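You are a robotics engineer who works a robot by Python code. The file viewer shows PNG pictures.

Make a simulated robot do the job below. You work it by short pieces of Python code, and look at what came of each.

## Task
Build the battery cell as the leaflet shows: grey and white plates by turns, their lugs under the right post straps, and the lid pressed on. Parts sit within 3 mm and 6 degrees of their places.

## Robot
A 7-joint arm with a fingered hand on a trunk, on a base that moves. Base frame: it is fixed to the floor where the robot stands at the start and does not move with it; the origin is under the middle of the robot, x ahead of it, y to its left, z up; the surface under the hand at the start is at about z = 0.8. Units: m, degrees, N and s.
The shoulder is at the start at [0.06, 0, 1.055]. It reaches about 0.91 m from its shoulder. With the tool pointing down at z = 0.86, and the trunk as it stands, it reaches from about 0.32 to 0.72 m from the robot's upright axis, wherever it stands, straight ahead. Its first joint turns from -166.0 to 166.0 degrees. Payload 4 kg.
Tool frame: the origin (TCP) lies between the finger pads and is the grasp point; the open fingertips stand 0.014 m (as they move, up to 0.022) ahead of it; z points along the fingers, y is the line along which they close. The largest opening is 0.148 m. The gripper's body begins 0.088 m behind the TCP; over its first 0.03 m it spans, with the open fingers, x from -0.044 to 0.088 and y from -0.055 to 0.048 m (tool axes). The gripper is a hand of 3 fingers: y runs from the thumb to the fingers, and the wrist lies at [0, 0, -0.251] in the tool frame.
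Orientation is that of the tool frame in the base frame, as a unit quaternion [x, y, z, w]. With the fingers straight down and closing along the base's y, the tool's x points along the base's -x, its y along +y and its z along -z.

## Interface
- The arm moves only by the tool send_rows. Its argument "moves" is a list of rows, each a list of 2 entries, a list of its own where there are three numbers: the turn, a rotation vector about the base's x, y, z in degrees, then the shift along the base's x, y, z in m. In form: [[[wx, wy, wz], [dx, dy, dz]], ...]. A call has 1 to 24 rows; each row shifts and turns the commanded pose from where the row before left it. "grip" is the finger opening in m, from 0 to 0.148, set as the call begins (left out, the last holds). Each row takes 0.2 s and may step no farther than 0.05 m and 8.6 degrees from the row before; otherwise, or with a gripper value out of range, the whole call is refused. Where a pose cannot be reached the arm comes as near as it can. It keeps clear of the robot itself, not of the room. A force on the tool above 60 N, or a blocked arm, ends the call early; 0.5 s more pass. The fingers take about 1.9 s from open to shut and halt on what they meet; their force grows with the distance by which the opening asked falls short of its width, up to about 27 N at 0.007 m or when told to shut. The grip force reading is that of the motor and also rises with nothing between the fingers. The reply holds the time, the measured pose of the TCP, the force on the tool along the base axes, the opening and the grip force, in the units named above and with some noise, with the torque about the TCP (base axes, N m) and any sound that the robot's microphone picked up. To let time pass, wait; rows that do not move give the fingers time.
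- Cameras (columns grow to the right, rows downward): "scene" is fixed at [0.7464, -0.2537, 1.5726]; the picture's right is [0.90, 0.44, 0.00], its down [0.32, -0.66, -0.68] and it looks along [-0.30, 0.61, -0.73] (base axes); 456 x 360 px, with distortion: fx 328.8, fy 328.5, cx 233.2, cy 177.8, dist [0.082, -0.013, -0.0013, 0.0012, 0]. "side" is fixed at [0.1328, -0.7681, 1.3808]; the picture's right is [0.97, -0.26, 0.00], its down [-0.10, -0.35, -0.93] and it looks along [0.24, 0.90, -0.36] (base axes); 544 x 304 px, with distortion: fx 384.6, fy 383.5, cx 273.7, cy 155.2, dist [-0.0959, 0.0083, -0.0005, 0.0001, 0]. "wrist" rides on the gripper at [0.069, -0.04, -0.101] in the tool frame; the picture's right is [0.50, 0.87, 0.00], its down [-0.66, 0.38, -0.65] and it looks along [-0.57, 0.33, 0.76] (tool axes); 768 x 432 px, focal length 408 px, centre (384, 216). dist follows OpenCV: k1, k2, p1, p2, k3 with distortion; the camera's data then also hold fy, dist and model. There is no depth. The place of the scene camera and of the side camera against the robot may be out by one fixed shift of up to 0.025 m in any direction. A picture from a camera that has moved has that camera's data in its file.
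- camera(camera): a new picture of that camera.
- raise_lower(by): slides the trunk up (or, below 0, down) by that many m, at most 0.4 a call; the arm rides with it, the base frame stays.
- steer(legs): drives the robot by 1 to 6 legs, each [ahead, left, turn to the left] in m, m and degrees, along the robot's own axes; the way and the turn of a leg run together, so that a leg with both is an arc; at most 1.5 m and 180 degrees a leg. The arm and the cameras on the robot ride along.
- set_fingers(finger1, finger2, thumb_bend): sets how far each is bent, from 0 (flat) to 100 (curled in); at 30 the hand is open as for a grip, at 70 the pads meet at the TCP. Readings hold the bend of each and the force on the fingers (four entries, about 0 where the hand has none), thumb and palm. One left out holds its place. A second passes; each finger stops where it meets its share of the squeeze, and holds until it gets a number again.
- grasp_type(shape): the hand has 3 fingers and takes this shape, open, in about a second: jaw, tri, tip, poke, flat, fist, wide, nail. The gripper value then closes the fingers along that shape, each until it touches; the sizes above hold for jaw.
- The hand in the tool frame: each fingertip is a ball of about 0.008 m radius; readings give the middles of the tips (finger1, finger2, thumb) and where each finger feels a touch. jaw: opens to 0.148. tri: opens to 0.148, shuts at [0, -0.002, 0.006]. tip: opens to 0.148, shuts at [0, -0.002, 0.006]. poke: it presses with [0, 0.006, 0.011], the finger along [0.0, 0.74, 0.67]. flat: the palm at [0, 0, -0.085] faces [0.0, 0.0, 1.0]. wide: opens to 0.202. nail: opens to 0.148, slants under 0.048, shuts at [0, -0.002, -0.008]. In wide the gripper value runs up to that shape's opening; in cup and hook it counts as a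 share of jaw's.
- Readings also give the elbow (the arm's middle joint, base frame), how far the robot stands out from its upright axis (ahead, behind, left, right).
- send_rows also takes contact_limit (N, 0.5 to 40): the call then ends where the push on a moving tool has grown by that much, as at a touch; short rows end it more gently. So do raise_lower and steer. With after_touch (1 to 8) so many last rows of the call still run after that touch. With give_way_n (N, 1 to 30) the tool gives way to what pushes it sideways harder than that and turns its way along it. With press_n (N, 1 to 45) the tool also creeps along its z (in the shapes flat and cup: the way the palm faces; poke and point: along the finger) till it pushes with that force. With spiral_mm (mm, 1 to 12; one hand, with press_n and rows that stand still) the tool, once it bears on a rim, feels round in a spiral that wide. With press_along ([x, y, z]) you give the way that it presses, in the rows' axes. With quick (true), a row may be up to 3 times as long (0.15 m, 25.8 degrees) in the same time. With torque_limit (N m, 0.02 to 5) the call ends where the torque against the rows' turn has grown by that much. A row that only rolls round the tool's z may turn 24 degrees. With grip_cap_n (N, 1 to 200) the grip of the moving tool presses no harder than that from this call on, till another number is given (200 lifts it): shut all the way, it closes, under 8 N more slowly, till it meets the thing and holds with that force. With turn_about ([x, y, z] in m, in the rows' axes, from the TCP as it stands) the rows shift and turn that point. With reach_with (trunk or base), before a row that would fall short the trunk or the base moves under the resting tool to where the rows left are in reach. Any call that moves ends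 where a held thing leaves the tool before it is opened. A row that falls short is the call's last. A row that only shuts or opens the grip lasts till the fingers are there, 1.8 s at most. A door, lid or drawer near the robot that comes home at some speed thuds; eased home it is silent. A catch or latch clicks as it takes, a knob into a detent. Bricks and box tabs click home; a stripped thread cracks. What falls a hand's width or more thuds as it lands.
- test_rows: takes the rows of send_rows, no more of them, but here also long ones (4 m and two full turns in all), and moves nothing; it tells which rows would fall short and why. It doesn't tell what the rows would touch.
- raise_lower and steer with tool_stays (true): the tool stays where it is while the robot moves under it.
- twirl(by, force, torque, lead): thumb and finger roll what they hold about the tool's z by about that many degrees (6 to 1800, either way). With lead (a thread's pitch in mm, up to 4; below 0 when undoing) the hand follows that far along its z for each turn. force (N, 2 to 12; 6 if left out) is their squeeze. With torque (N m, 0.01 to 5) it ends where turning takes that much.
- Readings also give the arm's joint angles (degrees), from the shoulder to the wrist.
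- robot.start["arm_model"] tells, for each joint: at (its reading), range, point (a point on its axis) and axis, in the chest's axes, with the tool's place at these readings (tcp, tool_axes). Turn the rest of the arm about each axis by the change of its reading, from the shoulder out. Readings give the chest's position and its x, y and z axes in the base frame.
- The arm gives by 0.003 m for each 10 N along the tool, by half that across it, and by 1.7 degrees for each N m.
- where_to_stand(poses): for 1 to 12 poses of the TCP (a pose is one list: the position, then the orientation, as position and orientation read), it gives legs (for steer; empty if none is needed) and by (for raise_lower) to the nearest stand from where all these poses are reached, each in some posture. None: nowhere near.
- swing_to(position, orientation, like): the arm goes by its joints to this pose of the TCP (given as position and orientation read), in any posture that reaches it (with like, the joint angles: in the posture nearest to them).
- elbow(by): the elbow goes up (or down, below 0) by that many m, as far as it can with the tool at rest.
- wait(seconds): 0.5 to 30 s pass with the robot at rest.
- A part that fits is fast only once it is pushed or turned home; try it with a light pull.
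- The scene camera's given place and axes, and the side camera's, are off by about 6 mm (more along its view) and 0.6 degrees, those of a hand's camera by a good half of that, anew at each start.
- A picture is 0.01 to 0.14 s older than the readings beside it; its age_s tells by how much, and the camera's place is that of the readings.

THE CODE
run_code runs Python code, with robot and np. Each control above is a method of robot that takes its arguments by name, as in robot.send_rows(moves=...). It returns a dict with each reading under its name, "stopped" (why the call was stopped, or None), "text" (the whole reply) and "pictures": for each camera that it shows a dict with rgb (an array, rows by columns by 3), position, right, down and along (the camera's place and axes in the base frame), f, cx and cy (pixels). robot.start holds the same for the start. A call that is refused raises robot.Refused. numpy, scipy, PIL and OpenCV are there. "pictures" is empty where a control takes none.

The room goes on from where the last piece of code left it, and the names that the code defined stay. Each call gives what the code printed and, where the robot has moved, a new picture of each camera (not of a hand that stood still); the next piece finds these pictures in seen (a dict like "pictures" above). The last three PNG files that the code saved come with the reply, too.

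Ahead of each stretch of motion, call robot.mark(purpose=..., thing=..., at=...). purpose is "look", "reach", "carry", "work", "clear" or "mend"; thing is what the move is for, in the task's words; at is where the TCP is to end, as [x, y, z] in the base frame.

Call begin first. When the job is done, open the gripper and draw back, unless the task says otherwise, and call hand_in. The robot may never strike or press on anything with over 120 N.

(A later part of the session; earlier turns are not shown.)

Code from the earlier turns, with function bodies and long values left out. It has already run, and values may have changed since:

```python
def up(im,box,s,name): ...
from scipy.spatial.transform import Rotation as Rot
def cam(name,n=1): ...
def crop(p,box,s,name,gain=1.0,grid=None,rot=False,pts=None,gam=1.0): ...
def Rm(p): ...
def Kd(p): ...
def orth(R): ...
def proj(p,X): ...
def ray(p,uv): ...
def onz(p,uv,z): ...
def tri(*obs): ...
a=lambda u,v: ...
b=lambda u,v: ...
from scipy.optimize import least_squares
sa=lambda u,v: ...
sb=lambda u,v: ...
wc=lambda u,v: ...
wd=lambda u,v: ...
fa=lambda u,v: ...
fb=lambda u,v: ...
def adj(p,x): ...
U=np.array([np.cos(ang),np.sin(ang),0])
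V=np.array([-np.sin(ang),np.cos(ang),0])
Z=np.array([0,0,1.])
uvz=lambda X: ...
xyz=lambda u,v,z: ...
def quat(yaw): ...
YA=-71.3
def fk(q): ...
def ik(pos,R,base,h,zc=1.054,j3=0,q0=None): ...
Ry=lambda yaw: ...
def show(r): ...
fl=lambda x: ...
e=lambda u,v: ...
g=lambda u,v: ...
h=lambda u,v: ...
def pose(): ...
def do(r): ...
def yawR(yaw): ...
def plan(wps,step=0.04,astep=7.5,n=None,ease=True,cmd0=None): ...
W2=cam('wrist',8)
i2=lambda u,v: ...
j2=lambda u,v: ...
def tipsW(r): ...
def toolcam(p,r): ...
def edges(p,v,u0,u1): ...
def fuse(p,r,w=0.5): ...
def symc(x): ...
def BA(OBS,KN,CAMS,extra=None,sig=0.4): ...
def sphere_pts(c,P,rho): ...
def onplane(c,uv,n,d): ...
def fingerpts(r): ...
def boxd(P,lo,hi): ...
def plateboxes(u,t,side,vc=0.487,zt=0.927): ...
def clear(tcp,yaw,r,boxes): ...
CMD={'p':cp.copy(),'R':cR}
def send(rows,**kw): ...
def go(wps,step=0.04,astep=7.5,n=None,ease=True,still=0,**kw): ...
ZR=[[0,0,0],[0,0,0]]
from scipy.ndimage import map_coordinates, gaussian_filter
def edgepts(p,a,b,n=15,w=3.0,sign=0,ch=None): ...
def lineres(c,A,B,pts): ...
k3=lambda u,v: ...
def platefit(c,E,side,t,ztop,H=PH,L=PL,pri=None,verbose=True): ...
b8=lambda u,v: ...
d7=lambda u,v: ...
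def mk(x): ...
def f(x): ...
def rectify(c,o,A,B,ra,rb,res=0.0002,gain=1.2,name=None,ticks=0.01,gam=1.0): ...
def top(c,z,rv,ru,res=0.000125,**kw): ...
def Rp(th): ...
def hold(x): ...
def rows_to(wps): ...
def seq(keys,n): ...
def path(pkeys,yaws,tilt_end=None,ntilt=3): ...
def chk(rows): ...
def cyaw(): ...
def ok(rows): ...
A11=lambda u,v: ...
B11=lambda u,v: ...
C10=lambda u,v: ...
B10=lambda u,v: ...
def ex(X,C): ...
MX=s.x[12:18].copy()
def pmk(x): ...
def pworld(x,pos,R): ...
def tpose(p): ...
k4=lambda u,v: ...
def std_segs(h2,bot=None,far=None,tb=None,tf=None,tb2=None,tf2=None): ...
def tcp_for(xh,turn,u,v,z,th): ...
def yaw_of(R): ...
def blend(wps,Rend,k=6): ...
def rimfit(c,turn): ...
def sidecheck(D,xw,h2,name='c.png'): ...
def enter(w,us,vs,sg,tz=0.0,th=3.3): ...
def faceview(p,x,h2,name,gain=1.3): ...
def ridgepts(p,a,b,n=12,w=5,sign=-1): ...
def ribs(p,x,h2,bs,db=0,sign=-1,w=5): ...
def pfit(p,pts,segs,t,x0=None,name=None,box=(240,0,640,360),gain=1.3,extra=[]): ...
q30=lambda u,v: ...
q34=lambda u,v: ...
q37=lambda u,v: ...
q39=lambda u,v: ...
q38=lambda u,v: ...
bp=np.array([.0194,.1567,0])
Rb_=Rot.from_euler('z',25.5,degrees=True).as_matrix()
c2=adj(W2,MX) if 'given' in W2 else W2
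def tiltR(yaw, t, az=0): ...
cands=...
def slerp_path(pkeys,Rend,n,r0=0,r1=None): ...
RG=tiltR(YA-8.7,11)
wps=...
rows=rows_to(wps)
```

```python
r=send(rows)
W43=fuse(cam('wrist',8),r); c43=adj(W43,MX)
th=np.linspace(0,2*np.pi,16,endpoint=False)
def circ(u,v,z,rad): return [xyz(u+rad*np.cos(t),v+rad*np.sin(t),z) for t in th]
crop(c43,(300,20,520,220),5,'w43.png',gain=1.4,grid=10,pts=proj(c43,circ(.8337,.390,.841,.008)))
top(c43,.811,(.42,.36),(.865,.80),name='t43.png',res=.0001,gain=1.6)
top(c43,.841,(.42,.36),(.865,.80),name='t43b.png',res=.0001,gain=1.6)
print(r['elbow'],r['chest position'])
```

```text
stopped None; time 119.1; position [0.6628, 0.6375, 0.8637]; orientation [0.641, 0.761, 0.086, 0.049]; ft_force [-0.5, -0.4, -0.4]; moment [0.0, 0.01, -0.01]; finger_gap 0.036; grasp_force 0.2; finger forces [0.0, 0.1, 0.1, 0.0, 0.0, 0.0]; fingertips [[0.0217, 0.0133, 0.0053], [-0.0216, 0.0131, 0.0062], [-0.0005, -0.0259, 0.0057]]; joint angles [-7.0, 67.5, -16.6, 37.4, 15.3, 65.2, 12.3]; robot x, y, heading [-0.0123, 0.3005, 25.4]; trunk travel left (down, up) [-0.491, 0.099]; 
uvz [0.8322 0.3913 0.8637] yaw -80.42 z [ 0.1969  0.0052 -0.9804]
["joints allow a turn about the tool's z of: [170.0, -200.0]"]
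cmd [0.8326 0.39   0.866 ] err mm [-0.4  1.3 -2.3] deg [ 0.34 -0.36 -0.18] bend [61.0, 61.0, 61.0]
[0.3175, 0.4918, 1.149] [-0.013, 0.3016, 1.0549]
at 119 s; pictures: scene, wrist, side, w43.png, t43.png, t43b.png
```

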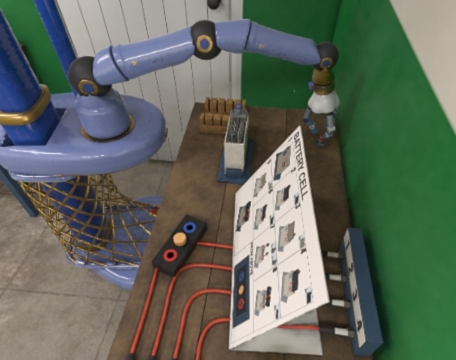

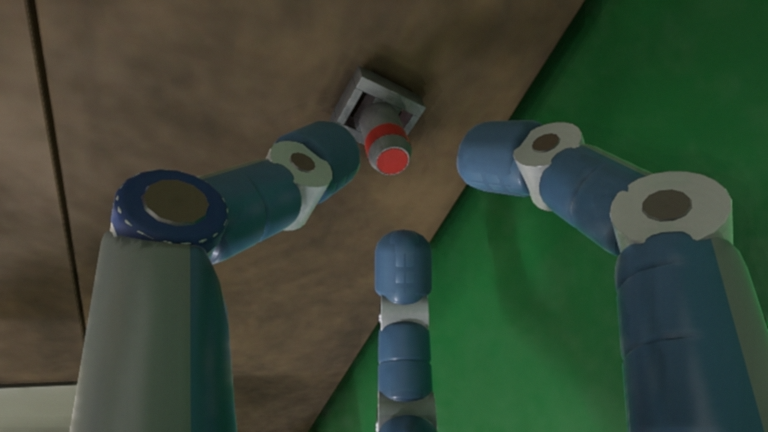

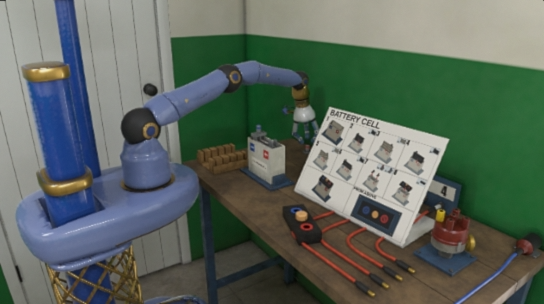

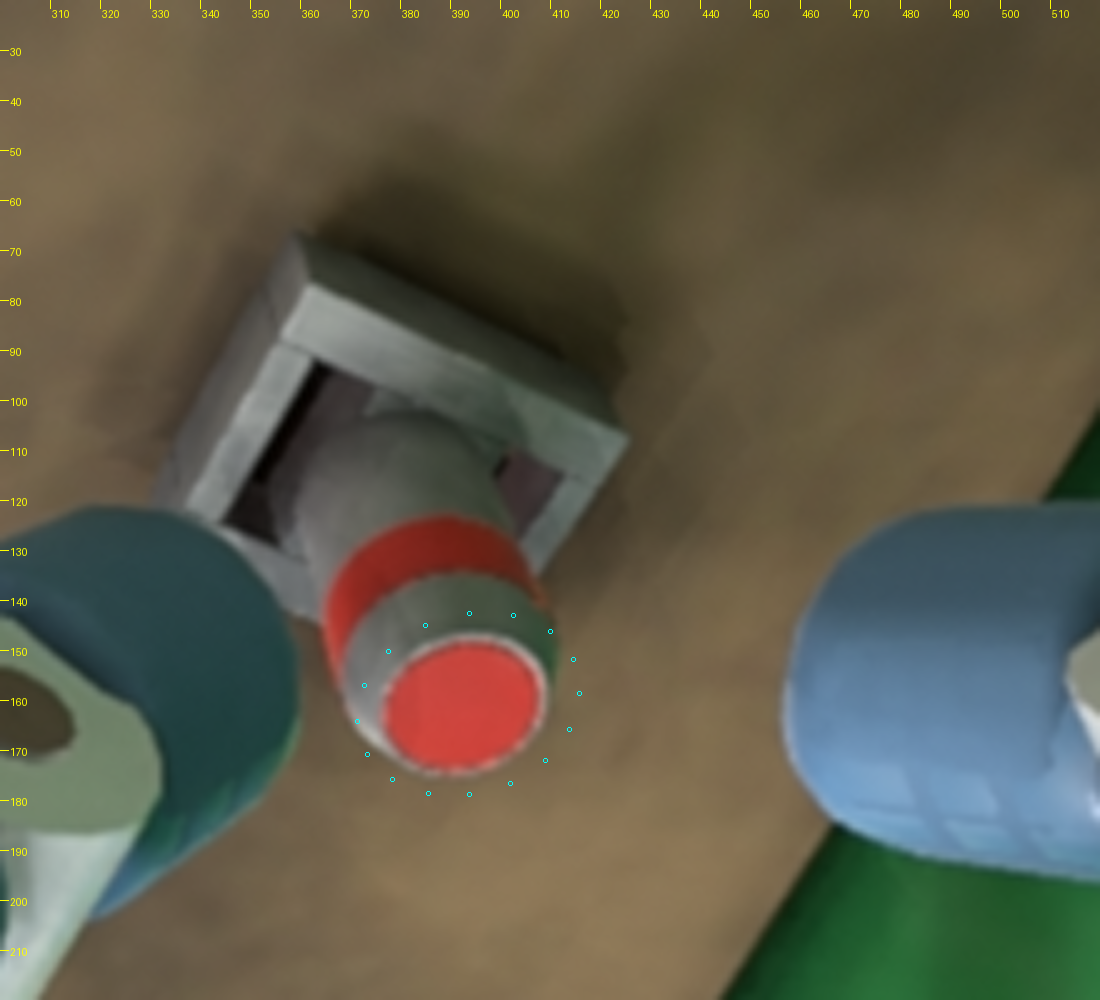

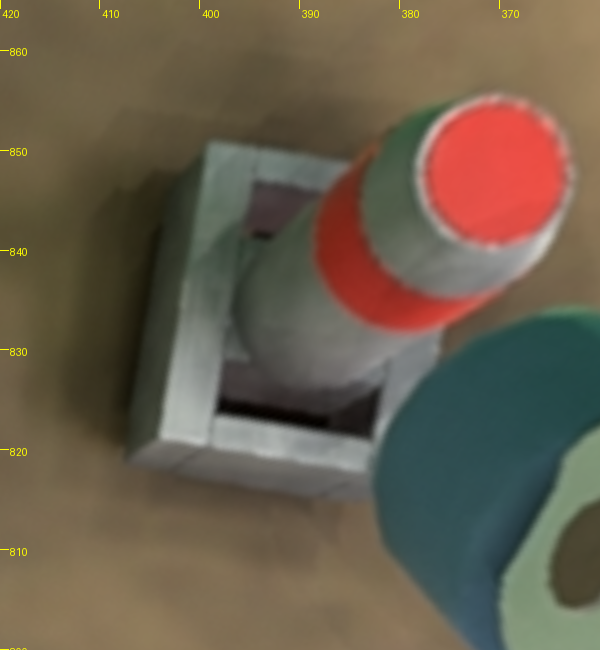

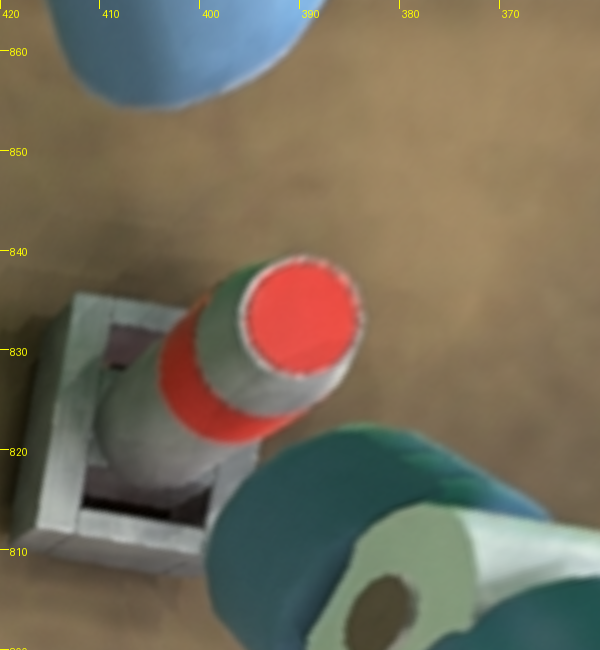

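```python
pt,Rt_=tpose(W43); print(uvz(pt), uvz(Rt_[:,2]))
d_=xyz(.8323,.3893,.8322)-pt; print(uvz(d_))
dxy=np.r_[d_[:2],0]; dz=d_[2]
rows=[[[0,0,0],fl(dxy+Z*dz*.4)],[[0,0,0],fl(Z*dz*.4)],[[0,0,0],fl(Z*dz*.2)]]
r=send(rows,contact_limit=6)
W44=fuse(cam('wrist',8),r); c44=adj(W44,MX)
crop(c44,(300,80,520,280),5,'w43.png',gain=1.4,grid=10)
print(uvz(tpose(W44)[0]))
```

```text
[0.833  0.3916 0.8636] [ 0.1956  0.0054 -0.9807]
[-0.0007 -0.0023 -0.0314]
stopped None; time 120.8; position [0.6627, 0.6357, 0.8336]; orientation [0.641, 0.761, 0.086, 0.05]; ft_force [0.1, -0.2, -0.4]; moment [-0.01, 0.03, 0.0]; finger_gap 0.036; grasp_force 0.1; finger forces [0.1, 0.0, 0.0, 0.0, 0.0, 0.0]; fingertips [[0.0217, 0.0133, 0.0053], [-0.0216, 0.0131, 0.0062], [-0.0005, -0.0259, 0.0057]]; joint angles [-7.1, 69.1, -16.2, 39.7, 15.5, 61.3, 11.8]; robot x, y, heading [-0.0123, 0.3005, 25.4]; trunk travel left (down, up) [-0.491, 0.099]; 
uvz [0.8315 0.3897 0.8336] yaw -80.41 z [ 0.1979  0.0035 -0.9802]
["joints allow a turn about the tool's z of: [170.0, -200.0]"]
cmd [0.8319 0.3877 0.8346] err mm [-0.3  1.9 -1. ] deg [ 0.24 -0.42 -0.19] bend [61.0, 61.0, 61.0]
[0.833  0.3897 0.8335]
at 121 s; pictures: scene, wrist, side, w43.png
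```

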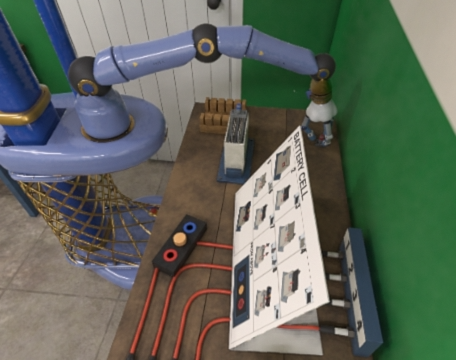

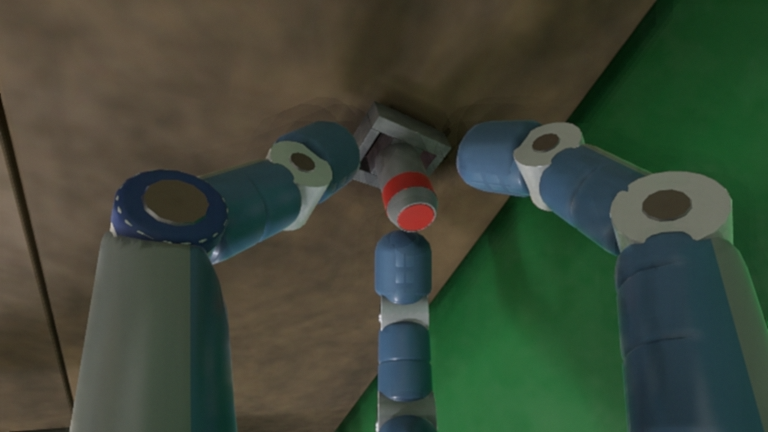

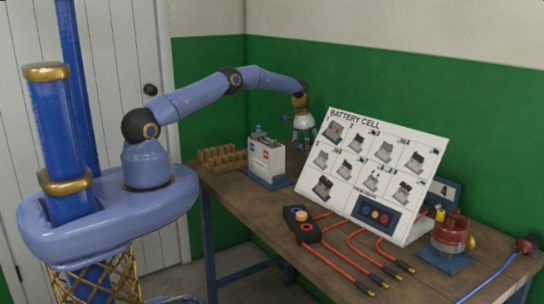

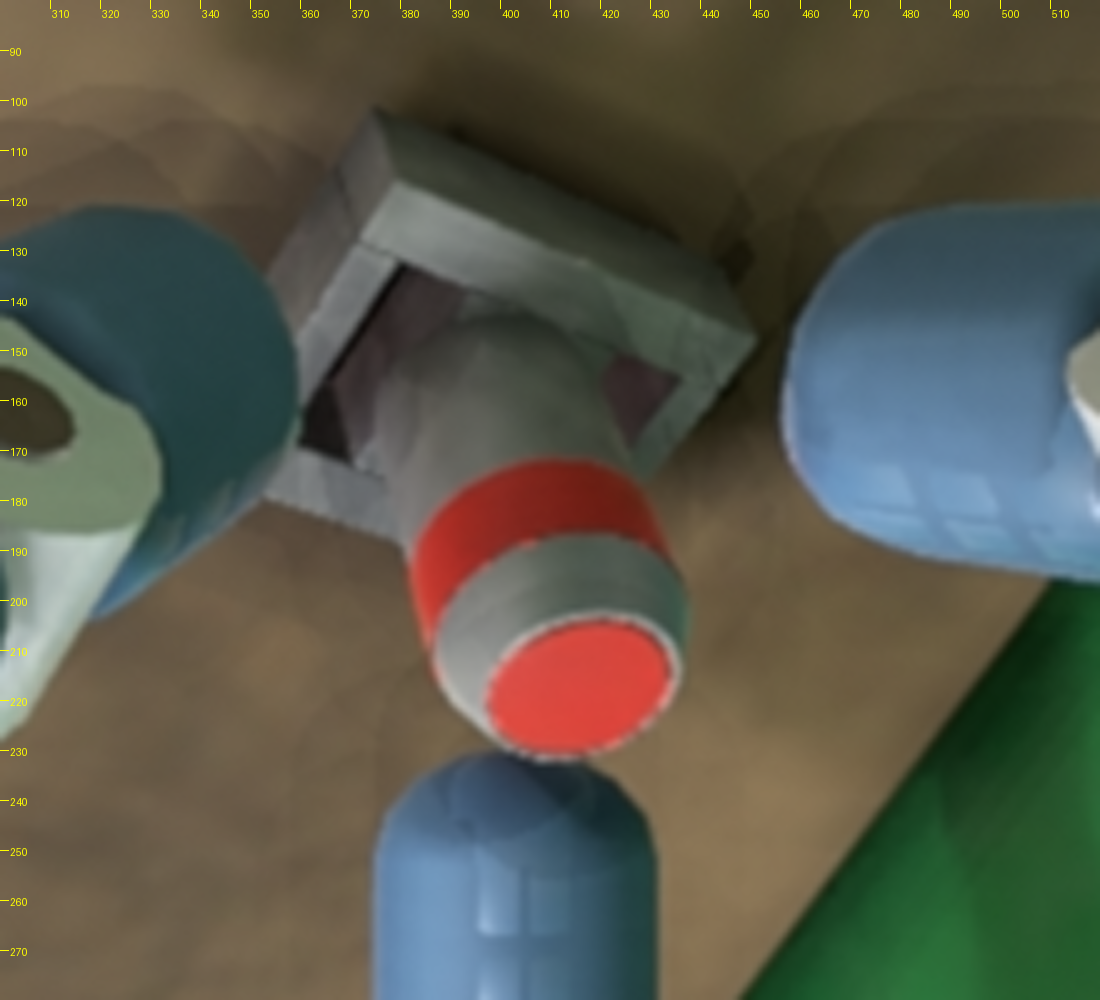

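```python
r=send([ZR,ZR],grip=0,grip_cap_n=15)
W45=fuse(cam('wrist',8),r); c45=adj(W45,MX)
crop(c45,(300,80,520,280),5,'w43.png',gain=1.4,grid=10)
```

```text
stopped None; time 122.3; position [0.6626, 0.6357, 0.8332]; orientation [0.641, 0.762, 0.085, 0.049]; ft_force [-0.2, 0.4, 0.1]; moment [-0.01, 0.06, 0.0]; finger_gap 0.0099; grasp_force 10.8; finger forces [10.6, 10.7, 0.0, 0.1, 11.3, 0.1]; fingertips [[0.0116, 0.007, 0.0062], [-0.0117, 0.0065, 0.0054], [-0.0007, -0.0119, 0.0058]]; joint angles [-7.1, 69.1, -16.2, 39.7, 15.5, 61.3, 11.8]; robot x, y, heading [-0.0123, 0.3005, 25.4]; trunk travel left (down, up) [-0.491, 0.099]; 
uvz [0.8314 0.3897 0.8332] yaw -80.34 z [ 0.1951  0.0043 -0.9808]
['mean force: [-0.27, -0.08, 0.05]', 'touch: [[0.0067, 0.005, 0.0051], [-0.0074, 0.0039, 0.0056], [-0.0001, -0.0071, 0.0073]]', "joints allow a turn about the tool's z of: [170.0, -200.0]"]
cmd [0.8319 0.3877 0.8346] err mm [-0.4  2.  -1.4] deg [ 0.27 -0.25 -0.12] bend [67.0, 67.0, 67.0]
at 122 s; pictures: scene, wrist, side, w43.png
```

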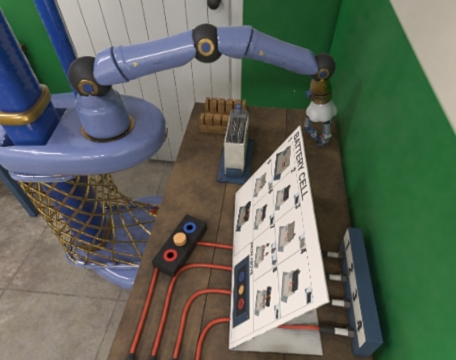

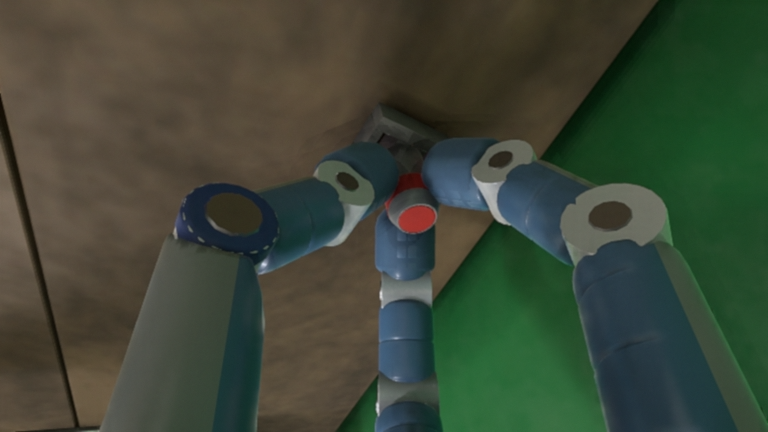

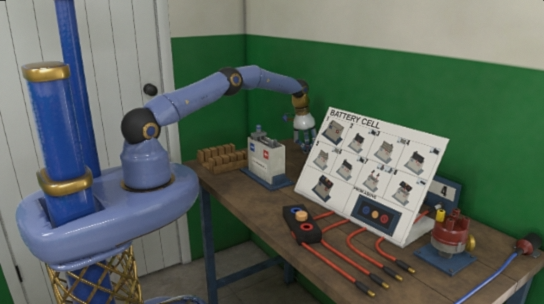

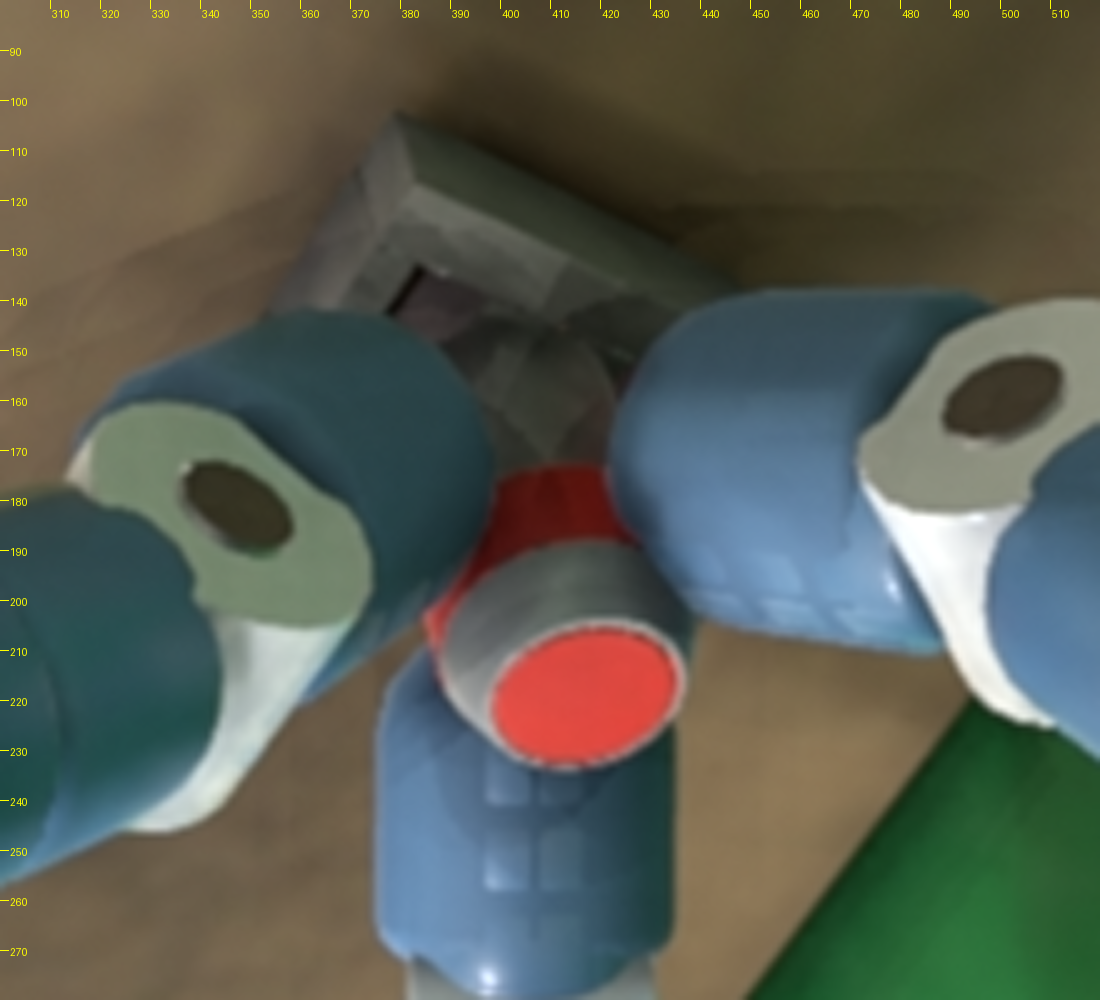

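```python
def strap_pts(x,L=.030,Wd=.026,H=.010):
    """x: u,v,z of the base's top centre, and rotation about u,v,z in degrees"""
    B_=np.c_[U,V,Z]; R=B_@Rot.from_rotvec(np.radians(x[3:6])).as_matrix(); o=xyz(*x[:3])
    return lambda a,b,c: o+R@np.array([a,b,c])
def ellipse_pts(p,ctr,rad,n=24):
    im=p['f32']; red=im[...,0]-.5*(im[...,1]+im[...,2]); out=[]
    for t in np.linspace(0,2*np.pi,n,endpoint=False):
        ss=np.arange(rad*.5,rad*1.5,.1); Q=np.array(ctr)+ss[:,None]*np.array([np.cos(t),np.sin(t)])
        pr=map_coordinates(red,[Q[:,1]-.5,Q[:,0]-.5],order=1); lv=.5*pr[:10].mean()
        i=np.argmax(pr<lv); out.append(Q[i])
    return np.array(out)
for c_,ctr in ((c43,(392.5,161)),(c44,(415.5,217.5)),(c45,(417,219))):
    E_=ellipse_pts(c_,ctr,16); G=np.array([uvz(onz(c_,q,.841)) for q in E_]); m=G.mean(0)
    A_=np.c_[2*G[:,:2],np.ones(len(G))]; s_=np.linalg.lstsq(A_,(G[:,:2]**2).sum(1),rcond=None)[0]
    print(s_[:2],np.sqrt(s_[2]+s_[:2]@s_[:2]))
for c_,a_,b_ in ((c43,(366,78.5),(420,105)),(c44,(384,118),(446,145)),(c45,(387,119),(408,129)),(c45,(387,119),(432,139.5))):
    Q=edgepts(c_,a_,b_,n=14,w=2.5); G=np.array([uvz(onz(c_,q,.811)) for q in Q]); pf=np.polyfit(G[:,0]-.8335,G[:,1],1); print(np.degrees(np.arctan(pf[0])),pf[1],np.std(np.polyval(pf,G[:,0]-.8335)-G[:,1]))
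for c_,a_,b_ in ((c44,(380,103.5),(440,133)),(c45,(384,104.5),(442,135))):
    Q=edgepts(c_,a_,b_,n=14,w=2.5); G=np.array([uvz(onz(c_,q,.801)) for q in Q]); pf=np.polyfit(G[:,0]-.8335,G[:,1],1); print('bottom',np.degrees(np.arctan(pf[0])),pf[1],np.std(np.polyval(pf,G[:,0]-.8335)-G[:,1]))
top(c44,.811,(.415,.37),(.86,.81),name='t43.png',res=.00007,gain=2.0)
top(c45,.811,(.415,.37),(.86,.81),name='t43b.png',res=.00007,gain=2.5)
```

```text
[0.8333 0.3898] 0.0056078367272546165
[0.8339 0.3896] 0.005603636431031755
[0.8341 0.3894] 0.0056579651126855155
-9.588836015097675 0.40217157301772694 7.042678496467378e-05
-9.539989523002227 0.4019179801021809 7.177611149492156e-05
-10.326446712003566 0.4021718144951644 3.0283380351360455e-05
-12.101799756216375 0.40204165284680526 0.00017152263419978187
bottom -9.810592728348517 0.40172349641002436 7.113473004427365e-05
bottom -9.858464814217196 0.40173674970797946 0.00021676462344116657
at 122 s; pictures: t43.png, t43b.png
```

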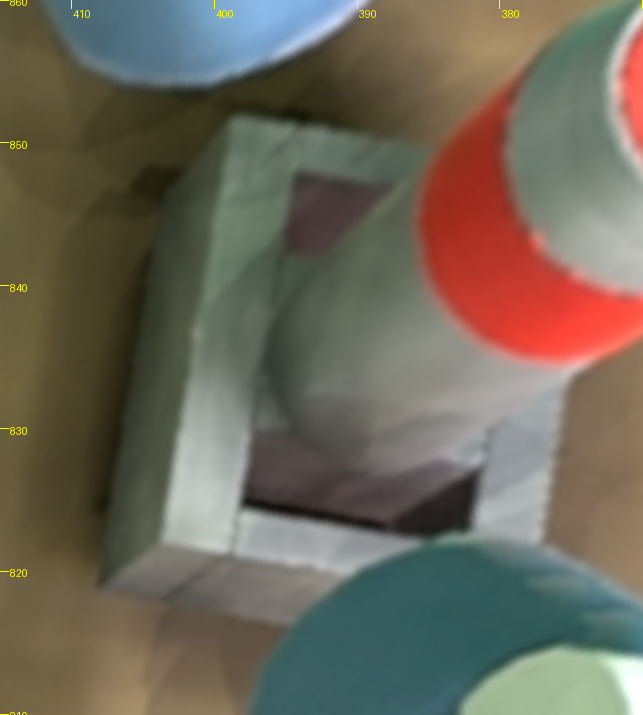

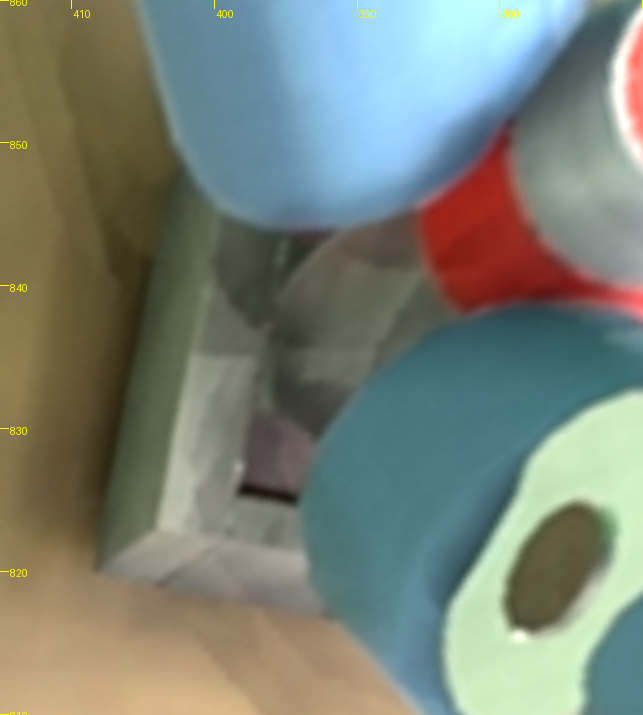

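```python
robot.mark(purpose='carry',thing='red post strap',at=fl(xyz(.5573,.236,.979)))
RP_=Rot.from_rotvec(Z*np.radians(9.9))*tiltR(YA-8.7,9.8)
wps=slerp_path([(1,(.8315,.3877,.848)),(2,(.824,.385,.880)),(4,(.775,.360,.952)),(6,(.700,.312,1.000)),(8,(.620,.260,1.013)),(9,(.586,.243,1.012)),(10,(.564,.236,1.007)),(11,(.5573,.2352,1.000))],RP_,11,1,9)
rows=rows_to(wps)
if ok(rows):
    r=send(rows)
    W46=fuse(cam('wrist',8),r); c46=adj(W46,MX)
    crop(c46,(280,30,540,260),4,'w43.png',gain=1.3,grid=10)
    print(uvz(tpose(W46)[0]))
```

```text
0.0514 1.54 11 every row is in reach
Traceback (most recent call last):
  File "code85", line 6, in <module>
    r=send(rows)
  File "code22", line 4, in send
    r=robot.send_rows(moves=rows,**kw)
Refused: row 5 steps farther than a row can; nothing moved
at 122 s; pictures: scene, wrist, side
```

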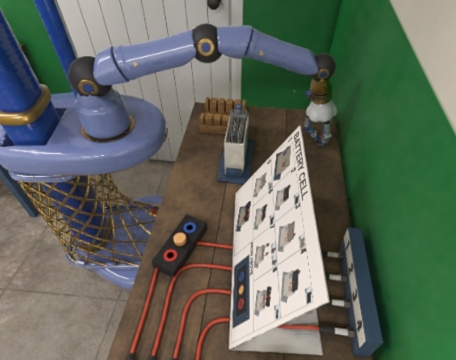

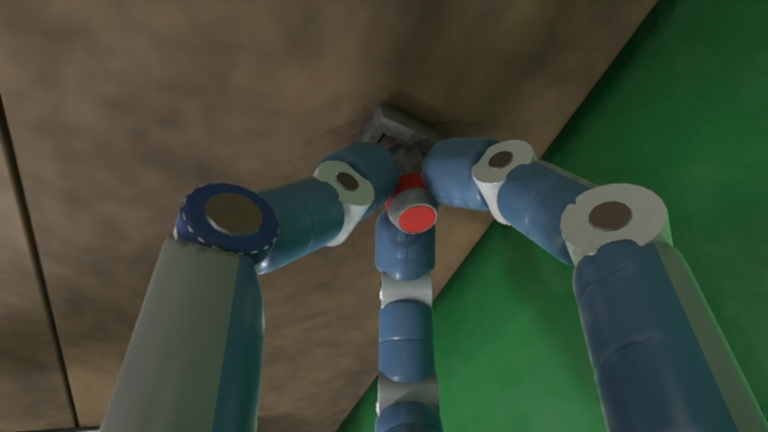

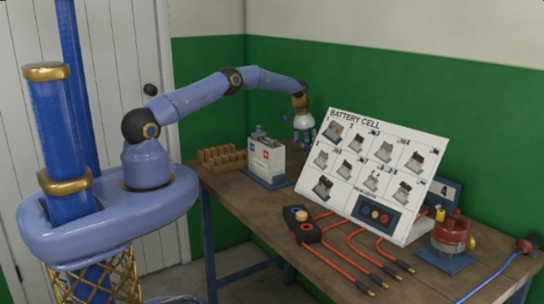

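```python
wps=slerp_path([(1,(.8315,.3877,.848)),(2,(.824,.385,.880)),(4,(.782,.364,.946)),(6,(.718,.324,.993)),(8,(.648,.277,1.012)),(10,(.586,.243,1.012)),(11,(.564,.236,1.007)),(12,(.5573,.2352,1.000))],RP_,12,1,10)
rows=rows_to(wps)
if ok(rows):
    r=send(rows)
    W46=fuse(cam('wrist',8),r); c46=adj(W46,MX)
    crop(c46,(280,30,540,260),4,'w43.png',gain=1.3,grid=10)
    print(uvz(tpose(W46)[0]))
```

```text
0.0452 1.38 12 every row is in reach
stopped None; time 125.1; position [0.4513, 0.4031, 0.9987]; orientation [0.576, 0.813, 0.081, 0.039]; ft_force [-0.5, 1.2, -1.2]; moment [0.01, 0.02, 0.03]; finger_gap 0.0104; grasp_force 15.1; finger forces [13.7, 13.7, 0.0, 0.0, 13.8, 0.0]; fingertips [[0.0116, 0.007, 0.0062], [-0.0107, 0.0053, 0.0057], [-0.0007, -0.0119, 0.0058]]; joint angles [-2.2, 8.0, -20.9, 114.2, 8.9, 49.0, -17.8]; robot x, y, heading [-0.0123, 0.3005, 25.4]; trunk travel left (down, up) [-0.491, 0.099]; 
uvz [0.5567 0.2371 0.9987] yaw -70.79 z [ 0.1761  0.0319 -0.9838]
['touch: [[0.0068, 0.0054, 0.0052], [-0.0065, 0.0042, 0.0064], [0.0004, -0.0079, 0.0055]]', "joints allow a turn about the tool's z of: [240.0, -160.0]"]
cmd [0.5573 0.2352 1.    ] err mm [-0.6  1.9 -1.3] deg [ 0.25 -0.48 -0.52] bend [67.0, 67.0, 67.0]
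[0.5575 0.2366 0.9987]
at 125 s; pictures: scene, wrist, side, w43.png
```

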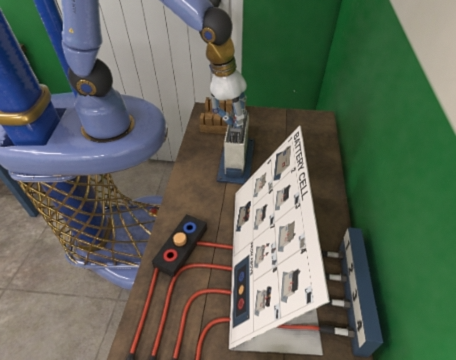

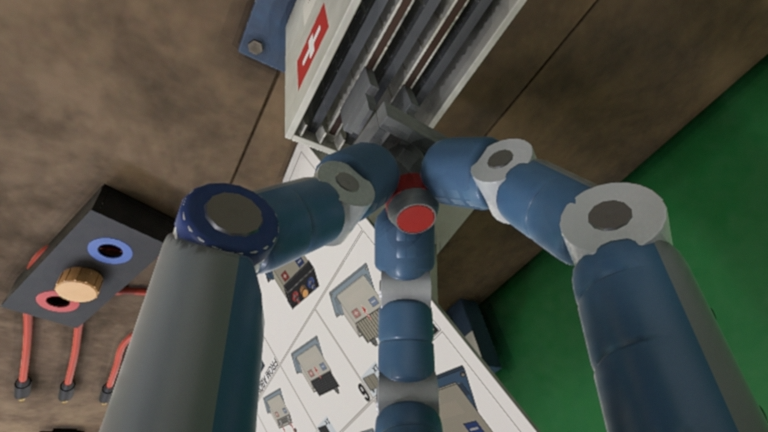

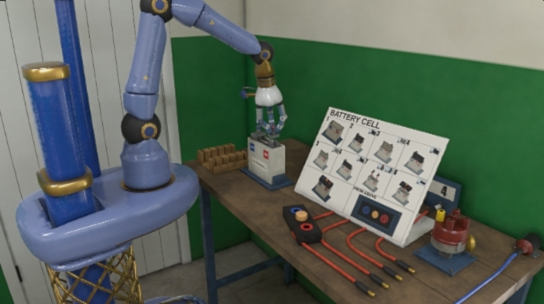

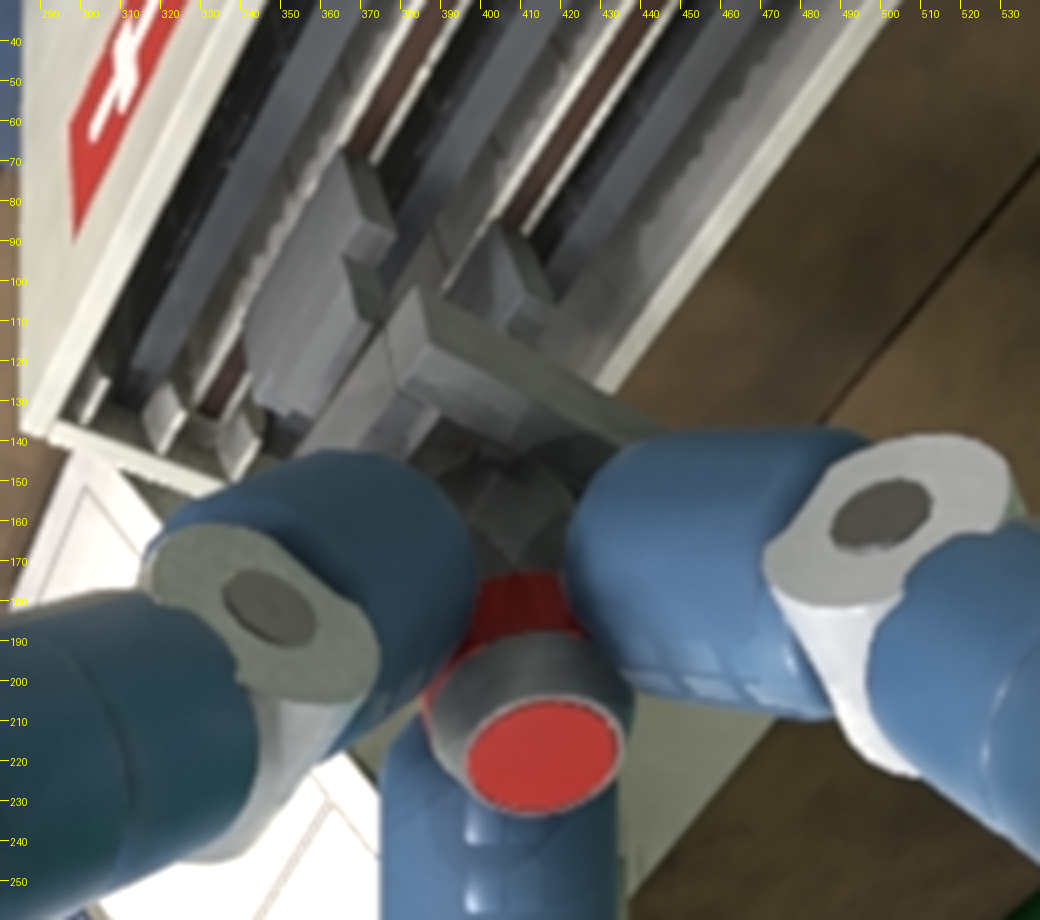

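```python
crop(c46,(335,60,455,160),9,'w43.png',gain=2.0,grid=5)
crop(c44,(335,85,465,195),8,'w44.png',gain=2.0,grid=5)
top(c46,.9485,(.262,.212),(.59,.53),name='t43.png',res=.00007,gain=1.7,ticks=.005)
```

```text
at 125 s; pictures: w43.png, w44.png, t43.png
```

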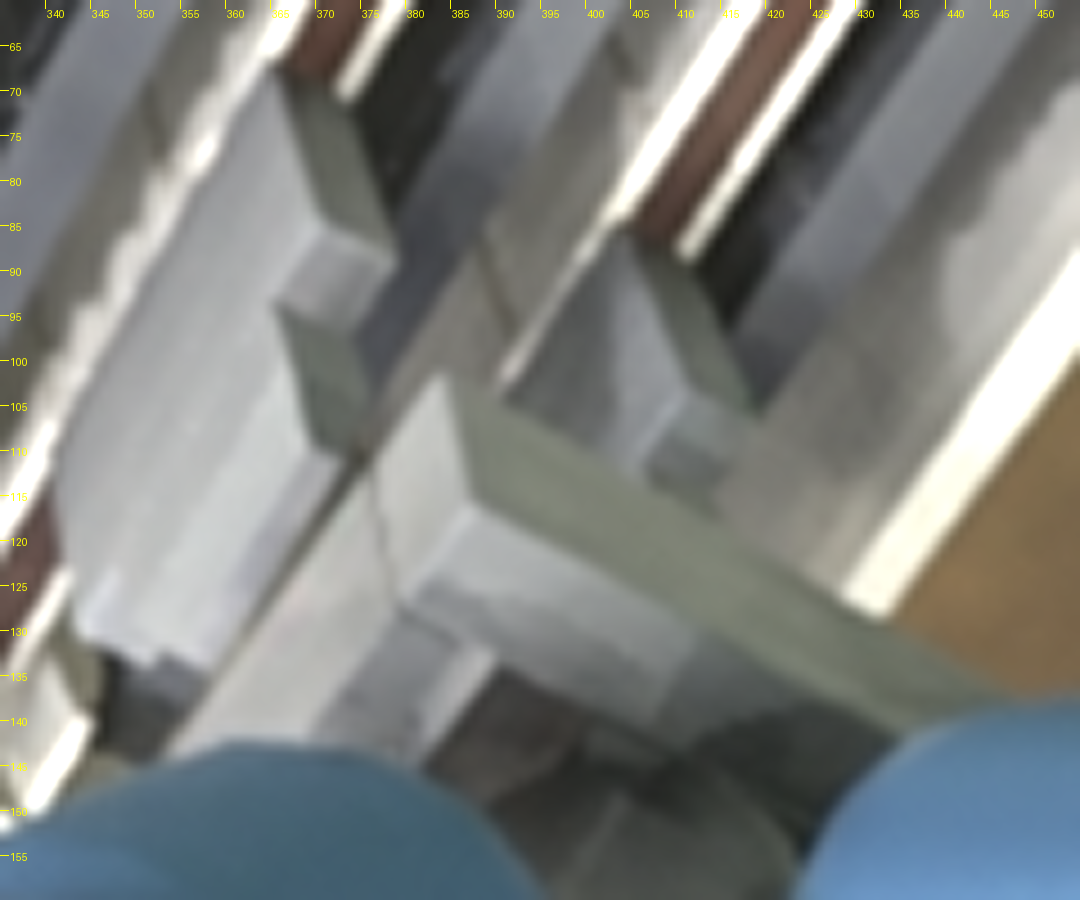

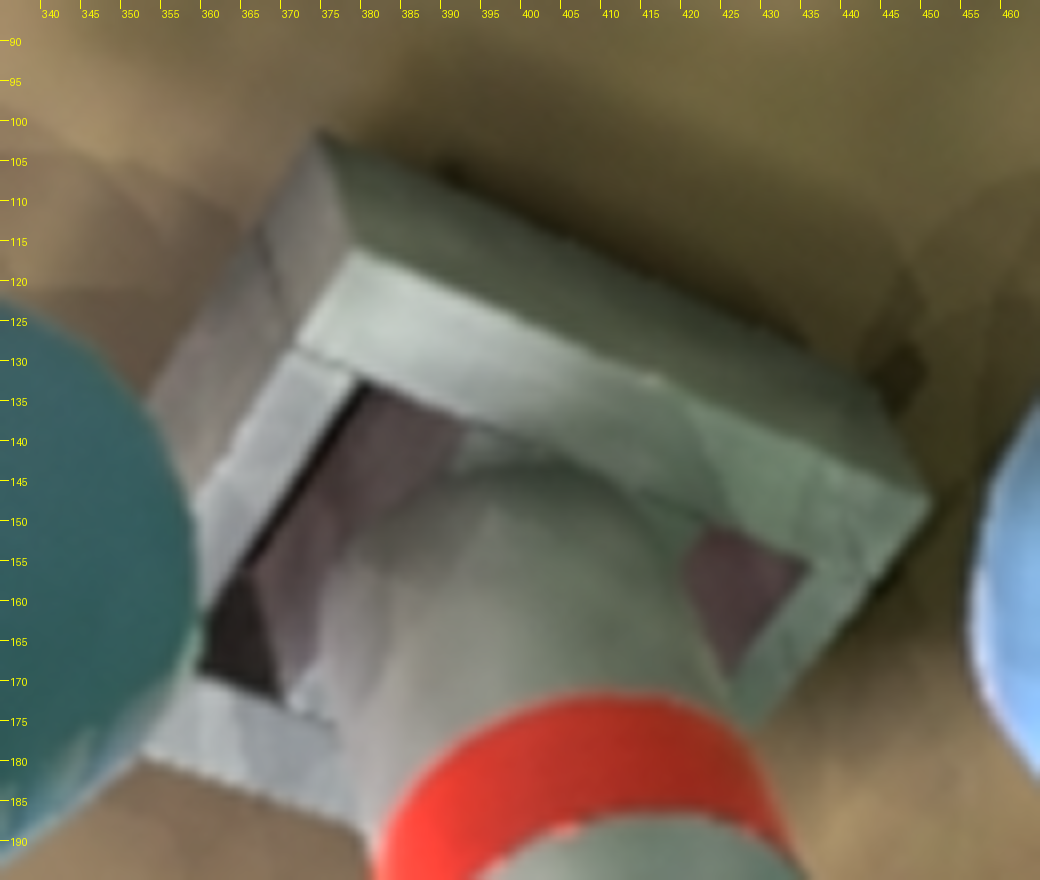

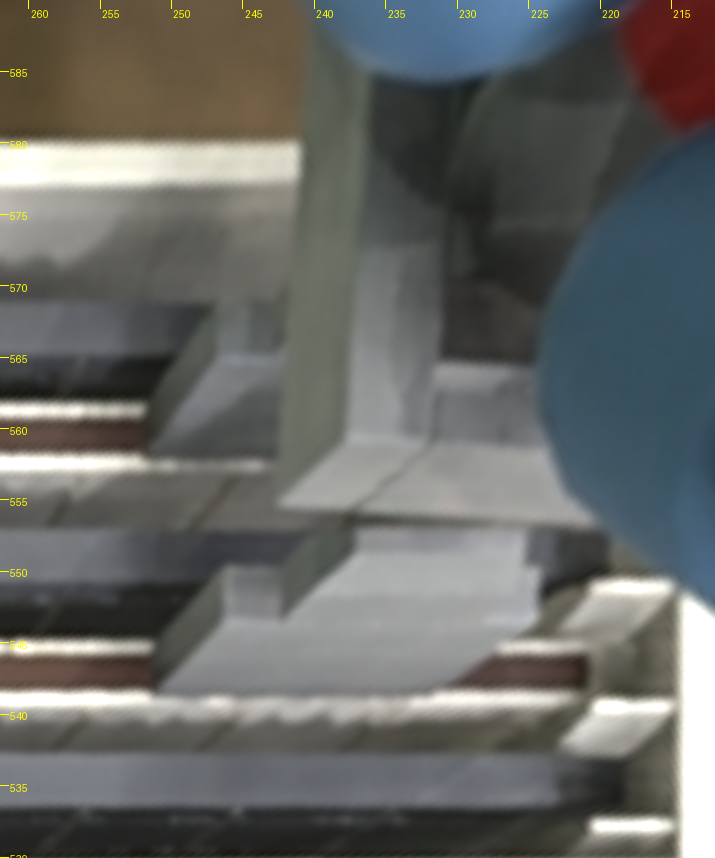

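```python
def sres(c_,x,g,obs):
    L,Wd,H,PHt,rt=g; f=strap_pts(x); res=[]
    cor=dict(t0=f(-L/2,Wd/2,0),b0=f(-L/2,Wd/2,-H),t1=f(L/2,Wd/2,0),b1=f(L/2,Wd/2,-H),t2=f(-L/2,-Wd/2,0),b2=f(-L/2,-Wd/2,-H))
    for k,q in obs['pts'].items(): res+=list((proj(c_,cor[k])[0]-q)*1.0)
    for (k0,k1),Q in obs['edges'].items():
        a_,b_=proj(c_,[cor[k0],cor[k1]]); t=(b_-a_)/np.linalg.norm(b_-a_); res+=list(((Q-a_)@np.array([-t[1],t[0]]))*.7)
    o=f(0,0,PHt); nrm=f(0,0,1)-f(0,0,0)
    for q in obs['top']:
        v_=ray(c_,q); X_=c_['position']+v_*((o-c_['position'])@nrm)/(v_@nrm); res.append((np.linalg.norm(X_-o)-rt)*3300*.7)
    return np.array(res)
o44=dict(pts=dict(t0=(379.2,116.0),b0=(374.7,101.2),t1=(451.3,147.6),t2=(352.8,179)),
 edges={('t0','t1'):edgepts(c44,(384,118),(446,145),n=12,w=2.5),('b0','b1'):edgepts(c44,(380,103.5),(440,133),n=12,w=2.5),('b0','b2'):edgepts(c44,(372,105),(356,130),n=8,w=2.5),('t0','t2'):edgepts(c44,(377,119.5),(361,145),n=8,w=2.5)},top=ellipse_pts(c44,(415.5,217.5),16))
o46=dict(pts=dict(t0=(387.3,116.2),b0=(384.2,101.2)),
 edges={('t0','t1'):edgepts(c46,(391,118),(430,139.5),n=12,w=2.2),('b0','b1'):edgepts(c46,(392,105.5),(443,135.5),n=14,w=2.2),('b0','b2'):edgepts(c46,(382,104),(356,140),n=12,w=1.8,sign=0),('t0','t2'):edgepts(c46,(385,119.5),(370.5,139),n=8,w=2.2)},top=ellipse_pts(c46,(416,219),16))
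s4=least_squares(lambda y:sres(c44,[y[0],y[1],.811,0,0,y[2]],y[3:8],o44),[.834,.389,-9.6,.03,.026,.01,.03,.0056],x_scale=[.001,.001,1,.001,.001,.001,.001,.001],loss='soft_l1',f_scale=.4)
print(s4.x,np.std(s4.fun)); GS=s4.x[3:8]
s4b=least_squares(lambda y:sres(c44,y,GS,o44),[.834,.389,.811,0,0,-9.6],x_scale=[.001,.001,.001,1,1,1],loss='soft_l1',f_scale=.4); print(s4b.x)
s6=least_squares(lambda y:sres(c46,y,GS,o46),[.559,.236,.976,0,0,0],x_scale=[.001,.001,.001,1,1,1],loss='soft_l1',f_scale=.4); print(s6.x,np.std(s6.fun)); print(s6.fun.round(1))
f=strap_pts(s6.x); print('bottom centre',uvz(f(0,0,-GS[2])),'post top',uvz(f(0,0,GS[3])))
cov=np.linalg.inv(s6.jac.T@s6.jac)*.3**2; print(np.sqrt(np.diag(cov)))
rimfit(c46,'A')
```

```text
[ 0.8348  0.3884 -9.4032  0.0301  0.0262  0.0096  0.0286  0.0057] 1.3686688205635935
[ 0.8348  0.3884  0.8111 -0.1028 -0.045  -9.404 ]
[ 0.5607  0.2359  0.9768  0.8329 -2.6862 -3.006 ] 0.268680522518464
[ 0.3 -0.5 -0.1 -0.   0.2  0.2  0.1 -0.   0.1  0.1 -0.7 -0.2  0.2  0.2  0.2  0.1 -0.1 -0.2 -0.1  0.1 -0.3 -0.1 -0.1 -0.   0.1  0.  -0.  -0.2 -0.1  0.3  0.2
  0.2  0.3  0.3  0.2  0.1  0.1 -0.   0.2  0.4 -0.9 -0.9 -0.7 -0.3 -0.4 -0.4 -0.3 -0.2 -0.1  0.3  0.4  0.1  0.2  0.2  0.2 -0.1 -0.1 -0.1 -0.   0.1  0.3  0.2
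  0.2  0.1  0.2  0.2  0.2  0.2  0.  -0.   0.1 -0.1]
bottom centre [0.5612 0.2361 0.9672] post top [0.5594 0.2355 1.0054]
[0.0001 0.0001 0.0002 0.1546 0.1889 0.2239]
long centre u 0.5576 yaw 0.14 sd 3e-05 12
longin centre u 0.5578 yaw 0.06 sd 2e-05 12
end [0.2816 0.2815 0.2822 0.2807 0.2815 0.2815]
at 125 s; pictures: none, as the robot has not moved
```

```python
def correct(x,pivot,target,tcp):
    """rotation that levels pose x, and the TCP shift that puts pivot on target"""
    B_=np.c_[U,V,Z]; Rc=Rot.from_matrix(B_@Rot.from_rotvec(np.radians(x[3:6])).inv().as_matrix()@B_.T)
    return Rc, target+Rc.apply(tcp-pivot)-tcp
pt=tpose(W46)[0]
Rc,d_=correct(s6.x,f(0,0,-GS[2]),xyz(.5578,.2353,.961),pt)
w_=np.degrees(Rc.as_rotvec()); print(uvz(w_),uvz(d_))
rows=[[fl(w_*.6),fl(d_*.6)],[fl(w_*.4),fl(d_*.4)],ZR]
r=send(rows)
W47=fuse(cam('wrist',8),r); c47=adj(W47,MX)
crop(c47,(335,60,455,160),9,'w43.png',gain=2.0,grid=5)
top(c47,.9485,(.262,.212),(.59,.53),name='t43.png',res=.00007,gain=1.7,ticks=.005)
def sobs(c_,x,Wprev,Wnow,g=None):
    """edges of the held strap, searched where it stood in the hand in the former picture"""
    pass
o47=dict(pts={},edges={('t0','t1'):edgepts(c47,(391,118),(430,139.5),n=12,w=2.5),('b0','b1'):edgepts(c47,(392,105.5),(443,135.5),n=14,w=2.5),('b0','b2'):edgepts(c47,(382,104),(356,140),n=12,w=2.2),('t0','t2'):edgepts(c47,(385,119.5),(370.5,139),n=8,w=2.5)},top=ellipse_pts(c47,(416,219),16))
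s7=least_squares(lambda y:sres(c47,y,GS,o47),[.558,.235,.971,0,0,0],x_scale=[.001,.001,.001,1,1,1],loss='soft_l1',f_scale=.4); print(s7.x,np.std(s7.fun))
f=strap_pts(s7.x); print('bottom centre',uvz(f(0,0,-GS[2])),'post top',uvz(f(0,0,GS[3])))
rimfit(c47,'A')
```

```text
[-0.8329  2.6862  3.006 ] [-0.0019 -0.0004 -0.0061]
stopped None; time 126.0; position [0.4508, 0.4004, 0.9931]; orientation [0.552, 0.831, 0.059, 0.029]; ft_force [-0.1, -0.1, -2.0]; moment [0.02, 0.0, -0.03]; finger_gap 0.0104; grasp_force 14.6; finger forces [13.8, 13.7, 0.1, 0.0, 13.6, 0.0]; fingertips [[0.0116, 0.007, 0.0062], [-0.0107, 0.0053, 0.0057], [-0.0007, -0.0119, 0.0058]]; joint angles [-1.9, 10.0, -20.5, 112.5, 8.3, 51.4, -20.5]; robot x, y, heading [-0.0123, 0.3005, 25.4]; trunk travel left (down, up) [-0.491, 0.099]; 
uvz [0.5554 0.2347 0.9931] yaw -67.25 z [ 0.1286  0.0262 -0.9914]
['touch: [[0.0065, 0.0052, 0.0048], [-0.007, 0.0037, 0.0059], [0.0009, -0.0064, 0.0066]]', "joints allow a turn about the tool's z of: [240.0, -160.0]"]
cmd [0.5554 0.2348 0.9939] err mm [-0.  -0.  -0.8] deg [ 0.23 -0.5  -0.11] bend [67.0, 67.0, 67.0]
[ 0.5583  0.2333  0.9712 -0.007  -0.085   0.1529] 0.24043660542740808
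bottom centre [0.5583 0.2333 0.9616] post top [0.5582 0.2333 0.9998]
long centre u 0.5578 yaw 0.21 sd 2e-05 12
longin centre u 0.5579 yaw 0.21 sd 1e-05 12
end [0.2824]
at 126 s; pictures: scene, wrist, side, w43.png, t43.png
```

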